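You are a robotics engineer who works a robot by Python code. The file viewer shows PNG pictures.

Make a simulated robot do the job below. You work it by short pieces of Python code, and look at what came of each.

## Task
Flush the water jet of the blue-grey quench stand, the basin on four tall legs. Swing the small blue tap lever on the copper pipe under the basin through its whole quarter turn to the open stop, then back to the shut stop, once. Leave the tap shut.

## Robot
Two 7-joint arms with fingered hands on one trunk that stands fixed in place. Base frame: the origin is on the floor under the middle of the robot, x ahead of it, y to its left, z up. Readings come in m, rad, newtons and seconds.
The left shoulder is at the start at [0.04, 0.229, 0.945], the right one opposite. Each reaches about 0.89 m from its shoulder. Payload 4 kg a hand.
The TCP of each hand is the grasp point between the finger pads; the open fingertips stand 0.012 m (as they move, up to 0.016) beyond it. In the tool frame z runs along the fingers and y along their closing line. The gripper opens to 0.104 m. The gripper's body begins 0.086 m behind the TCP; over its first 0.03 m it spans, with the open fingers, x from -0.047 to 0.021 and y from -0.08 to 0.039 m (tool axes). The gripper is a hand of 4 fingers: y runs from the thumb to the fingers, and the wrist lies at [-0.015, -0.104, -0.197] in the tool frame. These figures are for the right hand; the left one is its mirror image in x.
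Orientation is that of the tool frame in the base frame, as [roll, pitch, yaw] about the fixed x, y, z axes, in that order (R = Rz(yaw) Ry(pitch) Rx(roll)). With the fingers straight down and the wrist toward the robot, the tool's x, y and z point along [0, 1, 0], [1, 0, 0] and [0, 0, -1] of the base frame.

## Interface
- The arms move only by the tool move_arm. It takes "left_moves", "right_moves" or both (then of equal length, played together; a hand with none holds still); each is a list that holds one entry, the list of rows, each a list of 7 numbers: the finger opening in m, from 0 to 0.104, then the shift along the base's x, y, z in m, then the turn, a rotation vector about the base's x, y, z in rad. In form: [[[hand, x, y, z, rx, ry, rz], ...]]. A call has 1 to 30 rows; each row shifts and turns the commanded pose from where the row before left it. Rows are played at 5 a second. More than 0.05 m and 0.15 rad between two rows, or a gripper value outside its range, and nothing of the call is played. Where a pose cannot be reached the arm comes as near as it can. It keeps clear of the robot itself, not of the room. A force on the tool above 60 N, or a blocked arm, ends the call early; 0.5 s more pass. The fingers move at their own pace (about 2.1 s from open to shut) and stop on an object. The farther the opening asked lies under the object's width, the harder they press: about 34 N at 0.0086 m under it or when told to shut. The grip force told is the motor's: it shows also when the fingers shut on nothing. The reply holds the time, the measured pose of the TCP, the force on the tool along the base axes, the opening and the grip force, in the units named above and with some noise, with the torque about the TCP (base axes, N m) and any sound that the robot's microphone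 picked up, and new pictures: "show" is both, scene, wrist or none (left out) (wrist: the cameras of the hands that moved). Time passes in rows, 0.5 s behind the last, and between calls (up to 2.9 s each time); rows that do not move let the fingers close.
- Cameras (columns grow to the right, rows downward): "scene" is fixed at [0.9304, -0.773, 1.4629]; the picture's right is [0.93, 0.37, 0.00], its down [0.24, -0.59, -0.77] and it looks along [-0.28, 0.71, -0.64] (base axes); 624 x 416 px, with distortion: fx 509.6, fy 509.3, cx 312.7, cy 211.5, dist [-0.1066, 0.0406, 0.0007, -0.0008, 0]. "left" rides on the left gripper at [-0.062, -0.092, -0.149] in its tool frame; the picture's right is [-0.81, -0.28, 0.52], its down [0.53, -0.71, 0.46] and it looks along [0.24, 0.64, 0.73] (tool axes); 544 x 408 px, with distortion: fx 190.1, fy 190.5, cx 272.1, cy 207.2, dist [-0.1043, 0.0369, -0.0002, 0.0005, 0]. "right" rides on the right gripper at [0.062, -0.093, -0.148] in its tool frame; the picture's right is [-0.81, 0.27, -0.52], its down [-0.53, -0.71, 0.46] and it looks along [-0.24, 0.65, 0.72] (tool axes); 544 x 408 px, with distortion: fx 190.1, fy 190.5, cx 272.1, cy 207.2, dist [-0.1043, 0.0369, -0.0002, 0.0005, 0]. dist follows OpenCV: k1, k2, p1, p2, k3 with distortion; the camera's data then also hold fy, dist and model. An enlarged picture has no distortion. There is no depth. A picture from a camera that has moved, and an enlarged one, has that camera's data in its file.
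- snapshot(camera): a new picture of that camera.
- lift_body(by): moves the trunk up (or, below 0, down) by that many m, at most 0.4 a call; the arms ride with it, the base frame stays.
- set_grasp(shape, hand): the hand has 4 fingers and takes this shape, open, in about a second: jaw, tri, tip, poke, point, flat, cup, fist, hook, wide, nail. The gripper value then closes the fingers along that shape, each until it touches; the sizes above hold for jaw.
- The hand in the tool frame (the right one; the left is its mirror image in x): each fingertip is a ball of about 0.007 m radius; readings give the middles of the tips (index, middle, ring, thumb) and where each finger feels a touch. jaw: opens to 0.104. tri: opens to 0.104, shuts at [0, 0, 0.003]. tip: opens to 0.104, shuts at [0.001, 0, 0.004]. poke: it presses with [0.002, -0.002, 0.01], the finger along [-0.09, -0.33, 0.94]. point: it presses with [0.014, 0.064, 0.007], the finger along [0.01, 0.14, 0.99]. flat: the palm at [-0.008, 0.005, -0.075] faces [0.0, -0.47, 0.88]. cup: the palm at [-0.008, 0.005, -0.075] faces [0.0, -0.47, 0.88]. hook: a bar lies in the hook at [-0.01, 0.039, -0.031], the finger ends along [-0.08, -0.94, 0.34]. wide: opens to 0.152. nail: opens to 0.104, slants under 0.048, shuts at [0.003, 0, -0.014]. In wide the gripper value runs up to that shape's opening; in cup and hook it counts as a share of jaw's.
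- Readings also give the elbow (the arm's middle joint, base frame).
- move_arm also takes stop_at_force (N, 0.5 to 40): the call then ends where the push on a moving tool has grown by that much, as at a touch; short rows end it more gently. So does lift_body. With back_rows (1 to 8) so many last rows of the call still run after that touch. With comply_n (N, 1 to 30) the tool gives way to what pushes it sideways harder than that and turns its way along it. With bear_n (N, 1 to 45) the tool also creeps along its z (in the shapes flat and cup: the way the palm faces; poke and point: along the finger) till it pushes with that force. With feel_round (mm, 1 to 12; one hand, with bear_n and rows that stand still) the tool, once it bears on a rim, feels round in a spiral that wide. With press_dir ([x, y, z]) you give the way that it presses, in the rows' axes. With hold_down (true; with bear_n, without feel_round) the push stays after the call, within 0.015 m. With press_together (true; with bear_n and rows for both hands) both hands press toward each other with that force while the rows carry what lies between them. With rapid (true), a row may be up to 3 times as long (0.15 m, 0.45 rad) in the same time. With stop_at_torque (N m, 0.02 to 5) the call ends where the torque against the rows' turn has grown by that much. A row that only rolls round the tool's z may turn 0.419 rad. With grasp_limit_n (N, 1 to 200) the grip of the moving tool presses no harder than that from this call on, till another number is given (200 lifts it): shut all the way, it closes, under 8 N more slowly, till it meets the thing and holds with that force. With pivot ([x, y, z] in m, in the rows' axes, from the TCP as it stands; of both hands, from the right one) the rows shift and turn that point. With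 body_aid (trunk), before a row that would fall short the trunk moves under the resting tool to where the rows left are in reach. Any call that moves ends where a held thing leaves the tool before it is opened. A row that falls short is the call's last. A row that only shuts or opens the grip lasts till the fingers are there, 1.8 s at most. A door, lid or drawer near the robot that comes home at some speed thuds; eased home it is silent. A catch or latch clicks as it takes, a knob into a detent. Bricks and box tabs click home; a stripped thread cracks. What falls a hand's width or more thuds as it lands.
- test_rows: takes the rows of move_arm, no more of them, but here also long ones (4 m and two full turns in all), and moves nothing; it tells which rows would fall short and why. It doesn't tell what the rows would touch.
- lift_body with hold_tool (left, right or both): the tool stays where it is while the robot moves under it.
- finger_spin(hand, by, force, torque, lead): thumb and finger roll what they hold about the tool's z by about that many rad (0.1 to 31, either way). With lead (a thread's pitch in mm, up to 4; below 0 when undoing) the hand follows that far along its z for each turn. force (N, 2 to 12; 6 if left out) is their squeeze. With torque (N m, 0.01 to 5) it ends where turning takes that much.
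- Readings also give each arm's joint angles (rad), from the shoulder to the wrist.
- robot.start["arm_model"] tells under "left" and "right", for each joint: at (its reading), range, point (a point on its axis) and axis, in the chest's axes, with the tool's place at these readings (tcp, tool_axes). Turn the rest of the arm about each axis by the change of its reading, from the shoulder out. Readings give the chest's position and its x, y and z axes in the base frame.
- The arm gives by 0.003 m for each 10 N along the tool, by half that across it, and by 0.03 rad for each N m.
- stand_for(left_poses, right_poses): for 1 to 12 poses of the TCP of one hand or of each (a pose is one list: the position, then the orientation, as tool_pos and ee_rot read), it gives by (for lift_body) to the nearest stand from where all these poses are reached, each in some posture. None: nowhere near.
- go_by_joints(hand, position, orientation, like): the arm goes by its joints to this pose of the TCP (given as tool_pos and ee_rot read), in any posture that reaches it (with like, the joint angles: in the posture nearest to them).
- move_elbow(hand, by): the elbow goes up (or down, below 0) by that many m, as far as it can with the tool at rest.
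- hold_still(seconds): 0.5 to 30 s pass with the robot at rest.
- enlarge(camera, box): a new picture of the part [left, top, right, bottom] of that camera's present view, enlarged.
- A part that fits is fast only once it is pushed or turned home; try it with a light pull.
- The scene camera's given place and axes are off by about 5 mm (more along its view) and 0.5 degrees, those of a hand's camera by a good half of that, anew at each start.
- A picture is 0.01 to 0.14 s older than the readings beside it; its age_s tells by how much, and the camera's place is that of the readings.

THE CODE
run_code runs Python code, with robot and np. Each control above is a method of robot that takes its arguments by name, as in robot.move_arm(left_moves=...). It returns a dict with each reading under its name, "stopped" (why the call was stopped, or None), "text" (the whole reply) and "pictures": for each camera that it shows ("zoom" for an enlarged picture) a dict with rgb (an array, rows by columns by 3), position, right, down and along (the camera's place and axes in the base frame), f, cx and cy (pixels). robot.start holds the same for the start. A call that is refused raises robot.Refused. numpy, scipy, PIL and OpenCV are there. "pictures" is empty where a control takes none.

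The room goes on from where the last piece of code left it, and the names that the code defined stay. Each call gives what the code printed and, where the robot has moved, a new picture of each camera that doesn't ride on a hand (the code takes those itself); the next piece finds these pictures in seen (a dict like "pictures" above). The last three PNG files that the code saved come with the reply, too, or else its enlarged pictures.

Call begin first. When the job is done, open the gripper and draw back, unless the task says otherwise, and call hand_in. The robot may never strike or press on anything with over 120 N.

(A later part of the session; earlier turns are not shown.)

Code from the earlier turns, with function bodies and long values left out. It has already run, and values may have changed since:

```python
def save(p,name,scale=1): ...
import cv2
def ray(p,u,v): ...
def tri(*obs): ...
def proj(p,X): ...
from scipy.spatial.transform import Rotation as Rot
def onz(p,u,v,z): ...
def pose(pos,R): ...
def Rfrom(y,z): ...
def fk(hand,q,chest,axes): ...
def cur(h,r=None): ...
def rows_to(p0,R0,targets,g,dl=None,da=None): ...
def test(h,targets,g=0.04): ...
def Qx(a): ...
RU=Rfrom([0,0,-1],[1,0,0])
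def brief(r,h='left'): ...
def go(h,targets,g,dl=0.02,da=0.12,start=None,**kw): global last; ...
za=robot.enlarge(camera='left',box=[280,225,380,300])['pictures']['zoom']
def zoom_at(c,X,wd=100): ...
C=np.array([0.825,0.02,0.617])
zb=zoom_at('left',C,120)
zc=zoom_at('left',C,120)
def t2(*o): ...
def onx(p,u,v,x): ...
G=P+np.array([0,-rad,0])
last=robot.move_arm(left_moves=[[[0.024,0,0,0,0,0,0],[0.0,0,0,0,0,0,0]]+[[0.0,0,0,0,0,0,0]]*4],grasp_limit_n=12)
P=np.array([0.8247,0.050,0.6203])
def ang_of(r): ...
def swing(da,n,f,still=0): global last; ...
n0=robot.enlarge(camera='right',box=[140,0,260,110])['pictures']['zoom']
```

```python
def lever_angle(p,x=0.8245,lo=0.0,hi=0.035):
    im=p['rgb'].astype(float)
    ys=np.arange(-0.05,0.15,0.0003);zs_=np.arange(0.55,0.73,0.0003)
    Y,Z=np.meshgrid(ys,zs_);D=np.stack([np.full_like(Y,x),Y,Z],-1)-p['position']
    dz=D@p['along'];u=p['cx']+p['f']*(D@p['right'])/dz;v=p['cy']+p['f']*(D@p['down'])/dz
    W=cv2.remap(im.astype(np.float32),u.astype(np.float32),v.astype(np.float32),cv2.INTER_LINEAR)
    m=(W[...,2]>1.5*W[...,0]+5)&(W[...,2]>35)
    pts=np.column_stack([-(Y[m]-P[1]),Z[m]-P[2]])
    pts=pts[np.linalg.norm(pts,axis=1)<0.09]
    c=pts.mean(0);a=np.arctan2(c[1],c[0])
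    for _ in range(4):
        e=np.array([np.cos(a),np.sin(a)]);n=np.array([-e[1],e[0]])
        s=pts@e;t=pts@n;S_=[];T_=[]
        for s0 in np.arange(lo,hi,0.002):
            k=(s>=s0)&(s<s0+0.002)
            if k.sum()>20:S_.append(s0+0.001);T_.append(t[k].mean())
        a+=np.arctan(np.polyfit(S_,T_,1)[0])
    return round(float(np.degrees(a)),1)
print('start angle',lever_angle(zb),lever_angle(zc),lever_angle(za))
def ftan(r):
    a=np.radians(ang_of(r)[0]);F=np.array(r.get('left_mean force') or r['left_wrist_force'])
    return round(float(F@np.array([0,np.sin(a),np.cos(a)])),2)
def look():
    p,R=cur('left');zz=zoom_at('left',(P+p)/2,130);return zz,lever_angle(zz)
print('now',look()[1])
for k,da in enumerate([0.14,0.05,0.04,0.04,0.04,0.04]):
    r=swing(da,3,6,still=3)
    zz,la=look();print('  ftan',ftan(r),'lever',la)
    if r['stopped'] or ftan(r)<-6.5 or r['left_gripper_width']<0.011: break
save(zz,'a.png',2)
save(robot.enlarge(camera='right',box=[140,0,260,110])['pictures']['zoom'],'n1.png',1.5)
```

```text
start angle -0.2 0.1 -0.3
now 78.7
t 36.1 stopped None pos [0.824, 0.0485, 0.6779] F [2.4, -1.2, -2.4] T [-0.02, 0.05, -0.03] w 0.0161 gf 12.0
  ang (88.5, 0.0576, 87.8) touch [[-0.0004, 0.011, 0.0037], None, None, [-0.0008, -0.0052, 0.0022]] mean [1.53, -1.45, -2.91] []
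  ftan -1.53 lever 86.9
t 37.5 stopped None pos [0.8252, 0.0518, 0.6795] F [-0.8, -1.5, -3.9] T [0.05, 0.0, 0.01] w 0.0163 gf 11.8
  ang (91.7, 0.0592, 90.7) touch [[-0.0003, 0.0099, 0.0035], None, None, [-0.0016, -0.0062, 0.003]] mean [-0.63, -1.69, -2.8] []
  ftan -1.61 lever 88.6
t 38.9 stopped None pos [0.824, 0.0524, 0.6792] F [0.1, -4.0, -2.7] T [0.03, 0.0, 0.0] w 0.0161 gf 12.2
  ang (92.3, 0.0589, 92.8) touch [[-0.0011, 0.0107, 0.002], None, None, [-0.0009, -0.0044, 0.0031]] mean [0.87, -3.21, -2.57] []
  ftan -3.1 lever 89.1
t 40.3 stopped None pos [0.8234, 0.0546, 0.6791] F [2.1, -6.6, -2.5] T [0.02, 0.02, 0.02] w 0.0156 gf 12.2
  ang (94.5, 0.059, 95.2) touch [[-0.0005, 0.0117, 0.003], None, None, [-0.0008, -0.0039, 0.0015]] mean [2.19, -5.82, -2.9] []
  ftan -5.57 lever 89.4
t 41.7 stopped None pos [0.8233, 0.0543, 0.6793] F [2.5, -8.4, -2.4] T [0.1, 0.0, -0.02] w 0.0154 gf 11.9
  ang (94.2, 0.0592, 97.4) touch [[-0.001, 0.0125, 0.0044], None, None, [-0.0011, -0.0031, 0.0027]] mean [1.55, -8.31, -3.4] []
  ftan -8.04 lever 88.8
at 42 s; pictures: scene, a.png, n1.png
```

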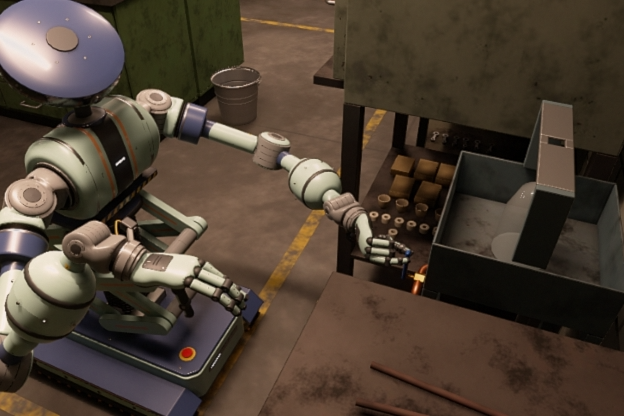

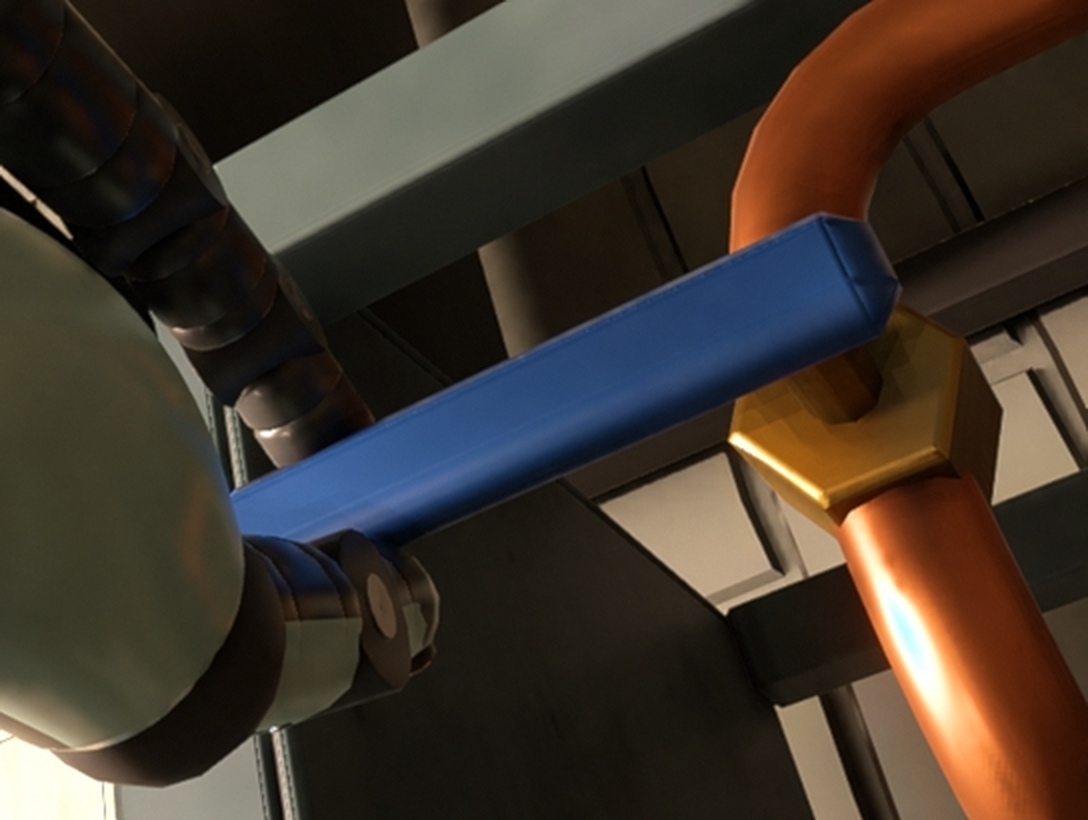

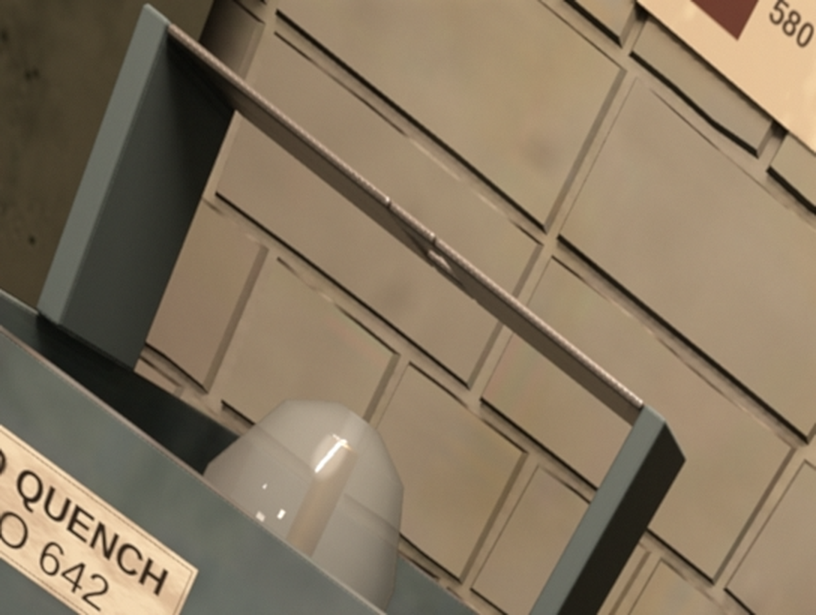

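```python
r=swing(-0.25,6,15,still=2)
if not r['stopped']:
  for k in range(4):
    r=swing(-0.33,7,7,still=2);print('  ftan',ftan(r))
    if r['stopped'] or r['left_gripper_width']<0.011 or np.linalg.norm(r['left_wrist_force'])>9: break
zz,la=look();print('lever',la)
save(zz,'a.png',2)
save(zoom_at('right',G,70),'b.png',2)
```

```text
t 43.5 stopped None pos [0.8236, 0.0442, 0.6786] F [-1.5, 1.5, 1.0] T [-0.02, 0.0, 0.06] w 0.0154 gf 11.5
  ang (84.3, 0.0586, 83.3) touch [[-0.002, 0.0091, 0.0034], None, None, [-0.0019, -0.0069, 0.0032]] mean [-1.17, 2.21, 0.5] []
t 45.7 stopped None pos [0.8238, 0.0256, 0.6735] F [0.2, 0.6, 0.4] T [-0.02, -0.02, 0.01] w 0.0148 gf 11.5
  ang (65.4, 0.0585, 64.2) touch [[-0.0006, 0.0089, 0.0033], None, None, [-0.0014, -0.007, 0.0026]] mean [-1.36, 1.06, 0.88] []
  ftan 1.33
t 47.7 stopped None pos [0.8237, 0.0093, 0.6633] F [1.6, 1.4, 2.6] T [-0.02, -0.06, 0.04] w 0.0153 gf 12.0
  ang (46.6, 0.0592, 45.3) touch [[-0.001, 0.0098, 0.0028], None, None, [-0.0005, -0.0068, 0.0037]] mean [0.95, 0.44, 2.44] []
  ftan 2.0
t 49.7 stopped None pos [0.824, -0.0024, 0.6479] F [-1.0, 1.3, 1.1] T [0.03, 0.01, 0.0] w 0.0153 gf 12.2
  ang (27.8, 0.0592, 26.4) touch [[-0.0017, 0.0099, 0.0033], None, None, [-0.0005, -0.0058, 0.0027]] mean [-0.69, 1.69, 0.9] []
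  ftan 1.58
t 51.7 stopped None pos [0.8239, -0.009, 0.6295] F [1.5, 1.5, 1.4] T [0.03, -0.03, 0.01] w 0.0153 gf 12.4
  ang (8.9, 0.0597, 7.4) touch [[-0.0007, 0.0096, 0.0027], None, None, [-0.0001, -0.0063, 0.003]] mean [1.82, 1.79, 1.21] []
  ftan 1.47
lever 7.7
at 52 s; pictures: scene, a.png, b.png
```

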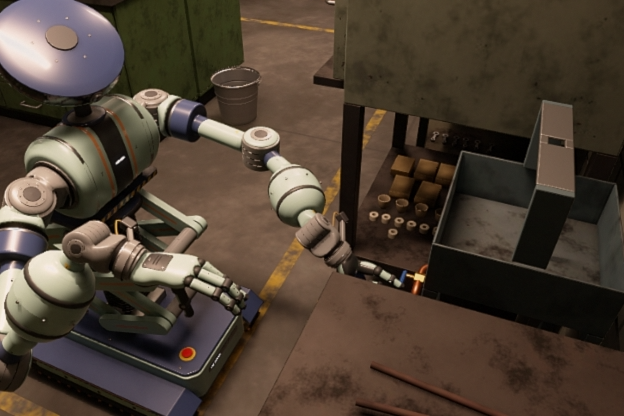

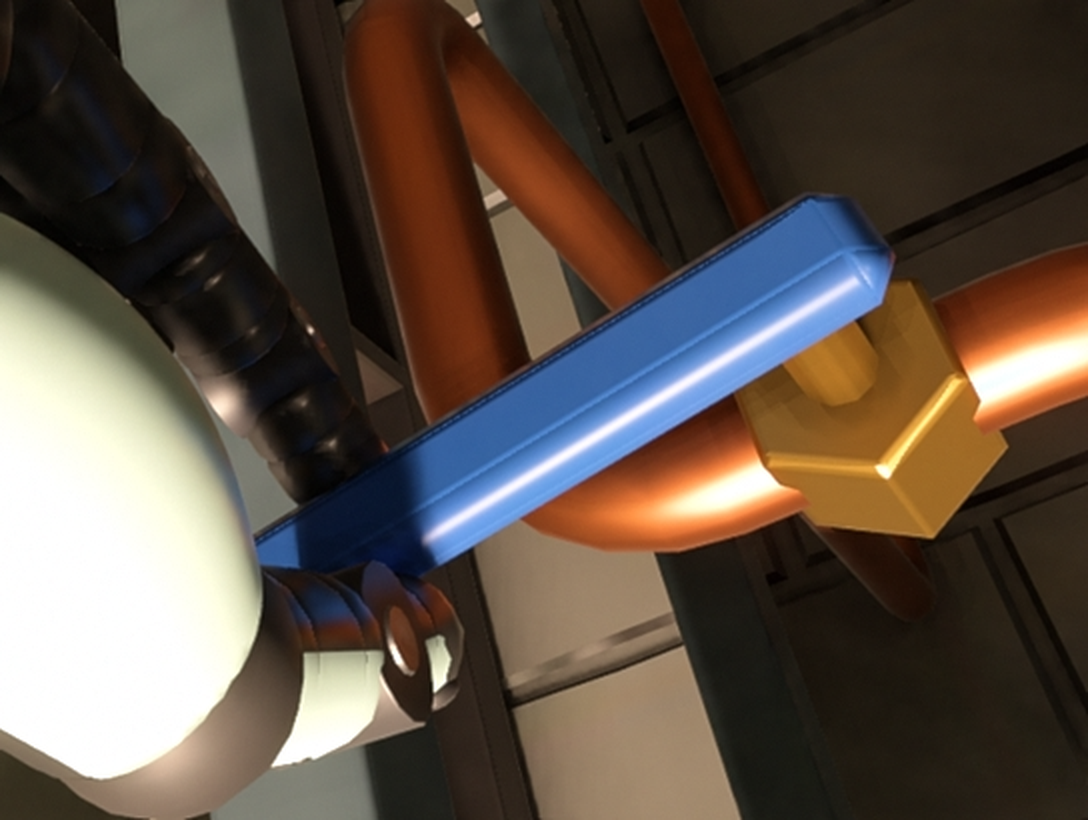

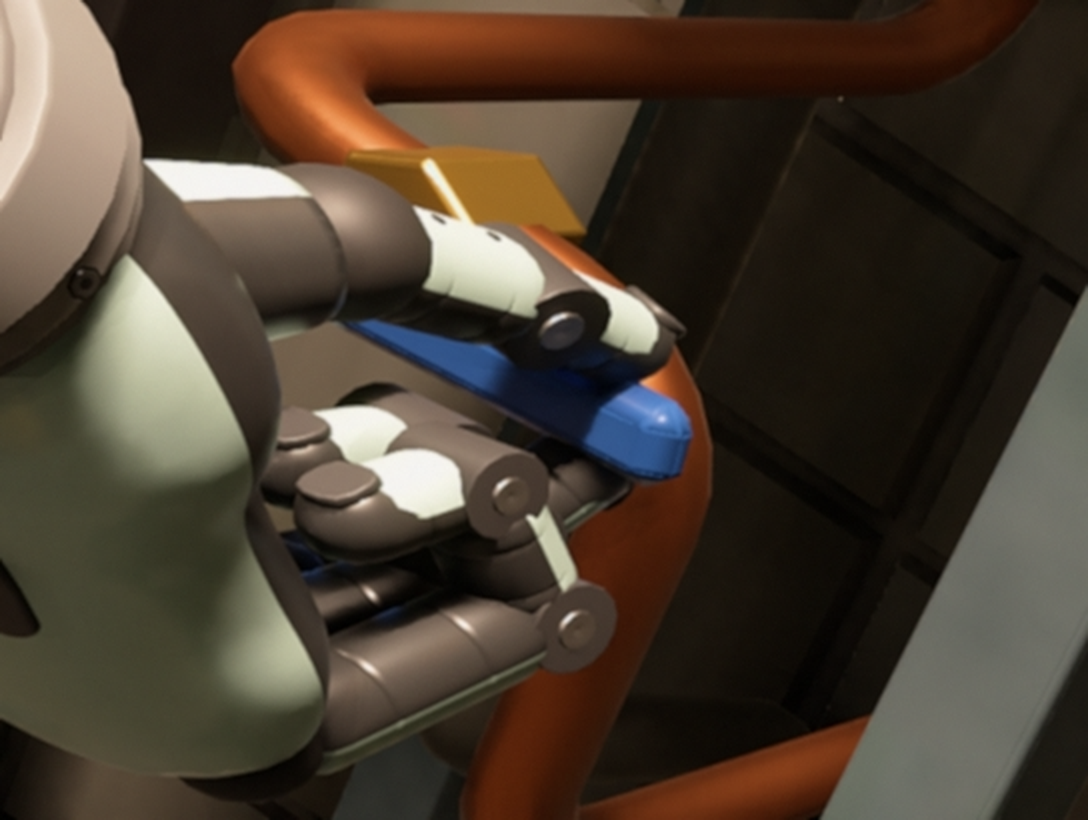

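```python
for k,da in enumerate([0.11,0.04,0.04,0.03,0.03,0.03]):
    r=swing(-da,3,6,still=3)
    zz,la=look();print('  ftan',ftan(r),'lever',la)
    if r['stopped'] or ftan(r)>5 or r['left_gripper_width']<0.011: break
save(zoom_at('right',G,70),'b.png',2)
```

```text
t 53.1 stopped None pos [0.823, -0.0083, 0.6231] F [0.9, 3.2, 1.8] T [-0.01, 0.02, 0.0] w 0.0154 gf 12.0
  ang (2.7, 0.0584, 1.4) touch [[-0.0006, 0.0096, 0.0026], None, None, [0.0007, -0.0057, 0.0032]] mean [0.86, 2.07, 1.73] []
  ftan 1.83 lever 1.3
t 54.5 stopped None pos [0.8241, -0.0073, 0.621] F [2.3, 1.3, 2.9] T [-0.03, 0.04, -0.01] w 0.0154 gf 12.4
  ang (0.7, 0.0573, -0.8) touch [[-0.0013, 0.0083, 0.0034], None, None, [-0.0002, -0.0069, 0.0033]] mean [1.92, 0.72, 2.88] []
  ftan 2.89 lever 0.2
t 55.9 stopped None pos [0.8238, -0.0092, 0.6202] F [1.7, 2.2, 6.4] T [-0.03, -0.03, 0.01] w 0.0146 gf 12.1
  ang (-0.1, 0.0592, -3.0) touch [[-0.0018, 0.0078, 0.0039], None, None, [-0.0009, -0.0081, 0.0033]] mean [1.81, 1.85, 5.31] []
  ftan 5.31 lever 0.3
at 56 s; pictures: scene, b.png
```

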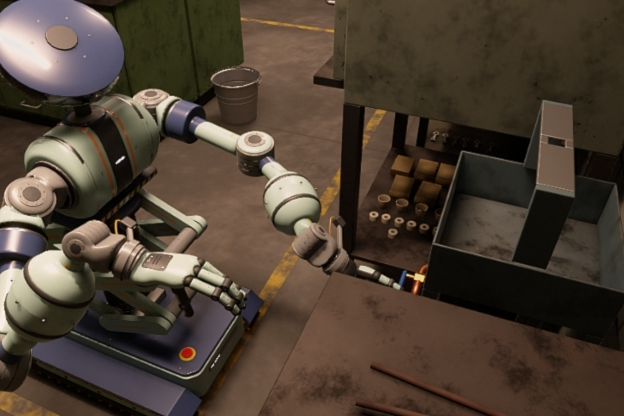

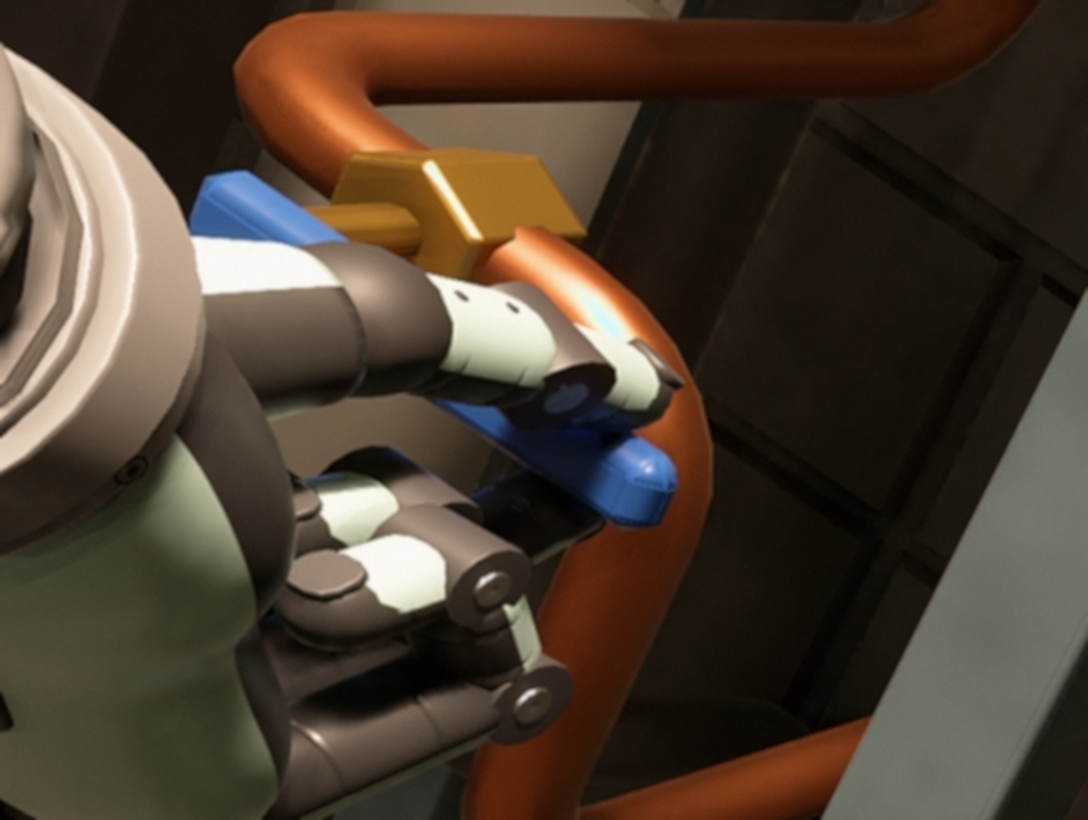

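```python
last=robot.move_arm(left_moves=[[[0.02,0,0,0,0,0,0],[0.03,0,0,0,0,0,0],[0.05,0,0,0,0,0,0],[0.05,0,0,0,0,0,0]]]);brief(last);print(last.get('left_touch'))
assert last['left_gripper_width']>0.04
last=robot.move_arm(left_moves=[[[0.05,-0.01,0,0,0,0,0]]*6],stop_at_force=4);brief(last)
assert not last['stopped']
r=go('left',[([0.76,-0.04,0.60],RU)],0.05);brief(r)
zf=zoom_at('left',C,120);save(zf,'a.png',2);print('lever',lever_angle(zf),'start',lever_angle(zb))
r=go('left',[([0.65,0.05,0.61],RU)],0.104);brief(r)
last=robot.hold_still(seconds=2)
save(zoom_at('right',G,70),'b.png',2)
save(robot.enlarge(camera='right',box=[50,0,290,220])['pictures']['zoom'],'n1.png',2)
```

```text
t 58.7 stopped None pos [0.8243, -0.0089, 0.62] F [-1.0, -0.4, 0.1] T [-0.03, 0.04, 0.01] w 0.0496 gf 0.1
None
t 61.5 stopped None pos [0.7636, -0.0096, 0.6164] F [-0.5, -0.1, -0.1] T [0.0, 0.01, 0.03] w 0.0496 gf 0.0
t 62.3 stopped None pos [0.7605, -0.0403, 0.6004] F [0.0, 0.6, 0.2] T [0.0, 0.01, 0.01] w 0.0496 gf 0.1
lever -0.1 start -0.2
t 64.5 stopped None pos [0.6497, 0.0512, 0.6103] F [0.3, 0.6, 0.5] T [0.02, 0.0, -0.01] w 0.0986 gf 0.0
at 66 s; pictures: scene, a.png, b.png, n1.png
```

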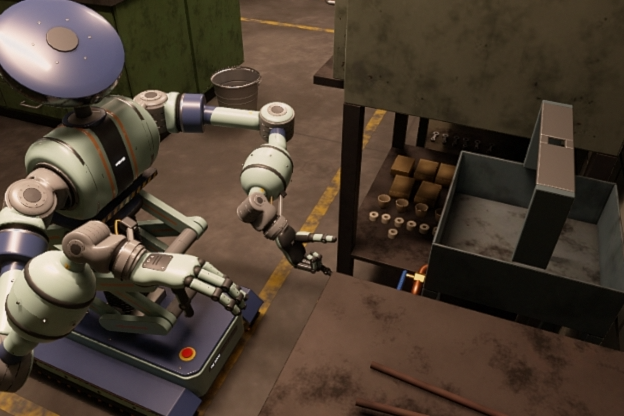

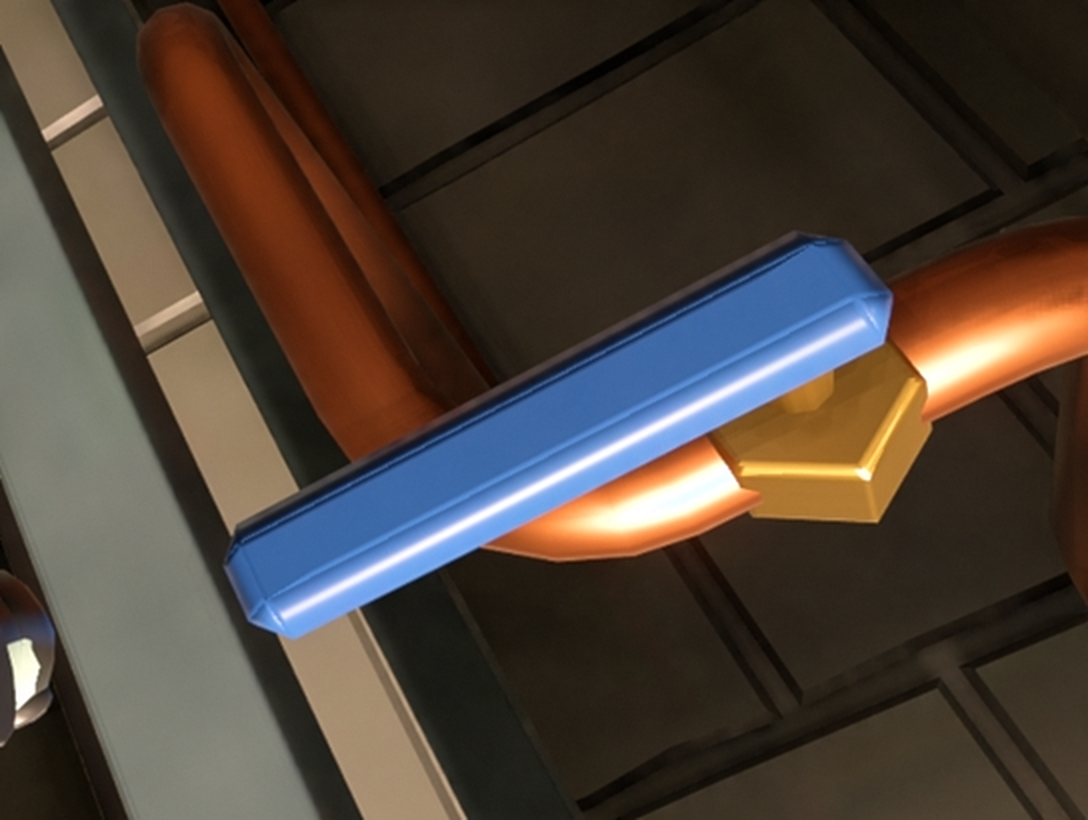

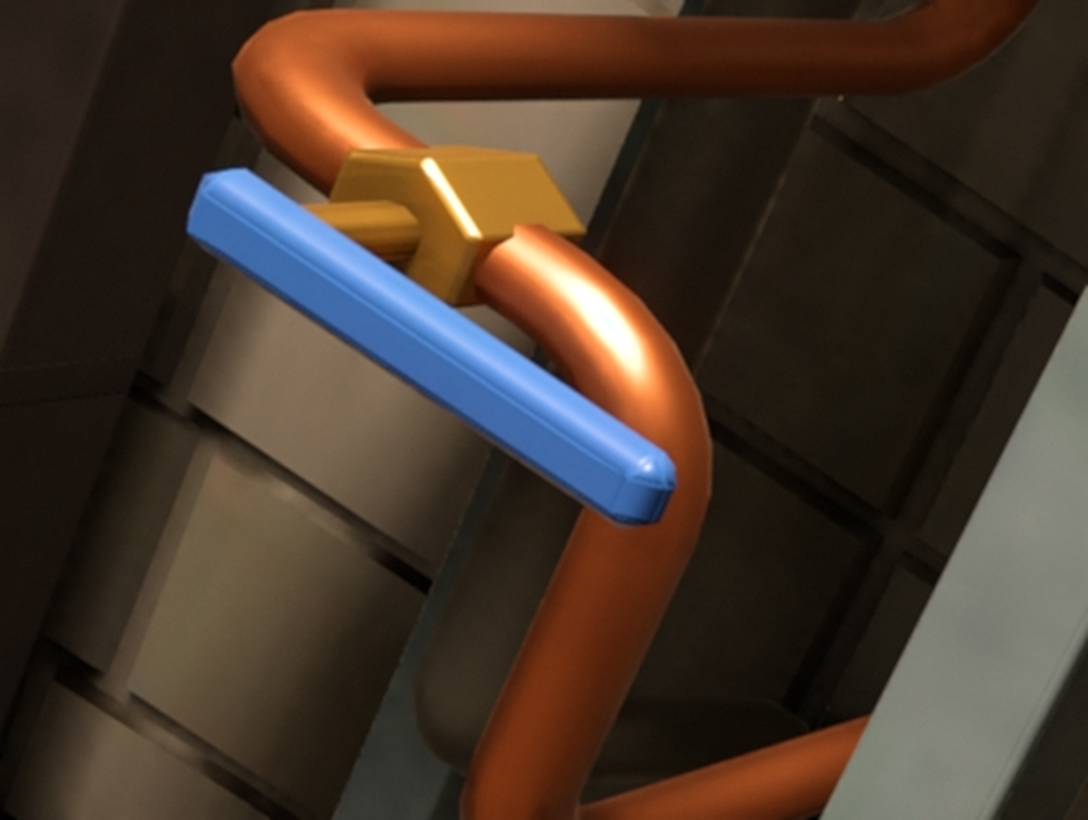

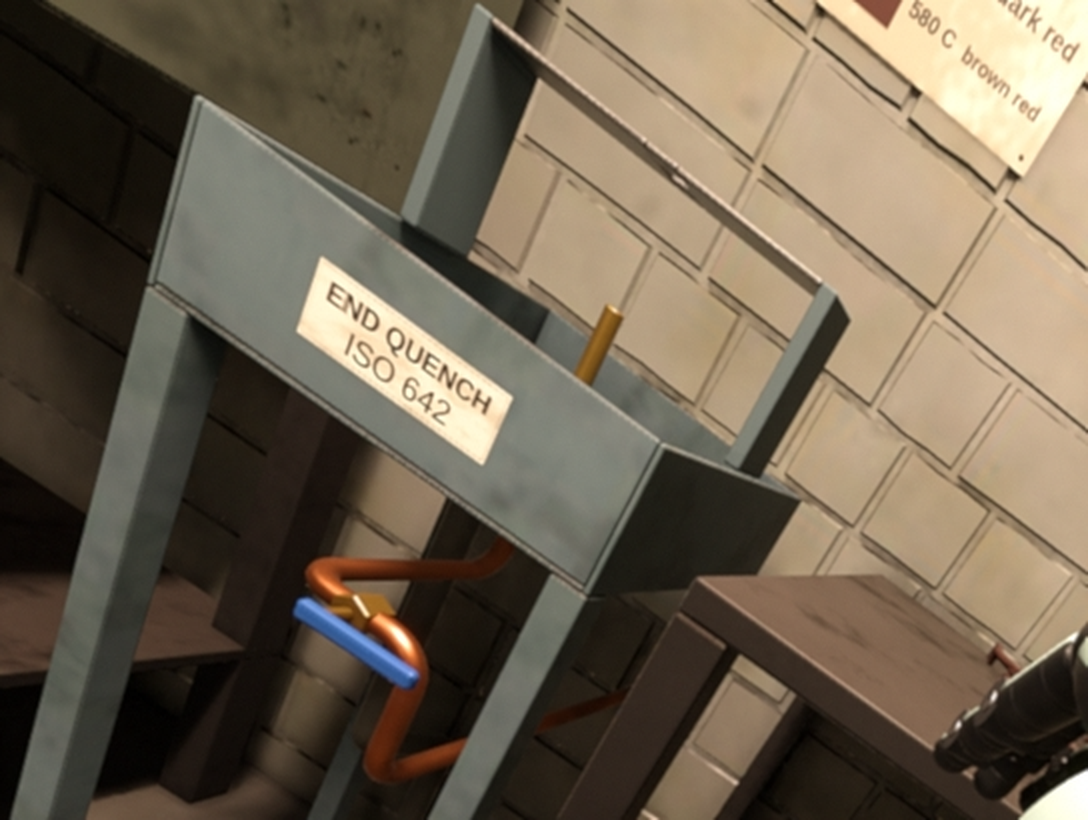

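Request:
hand_in()

```text
Handed in.
```

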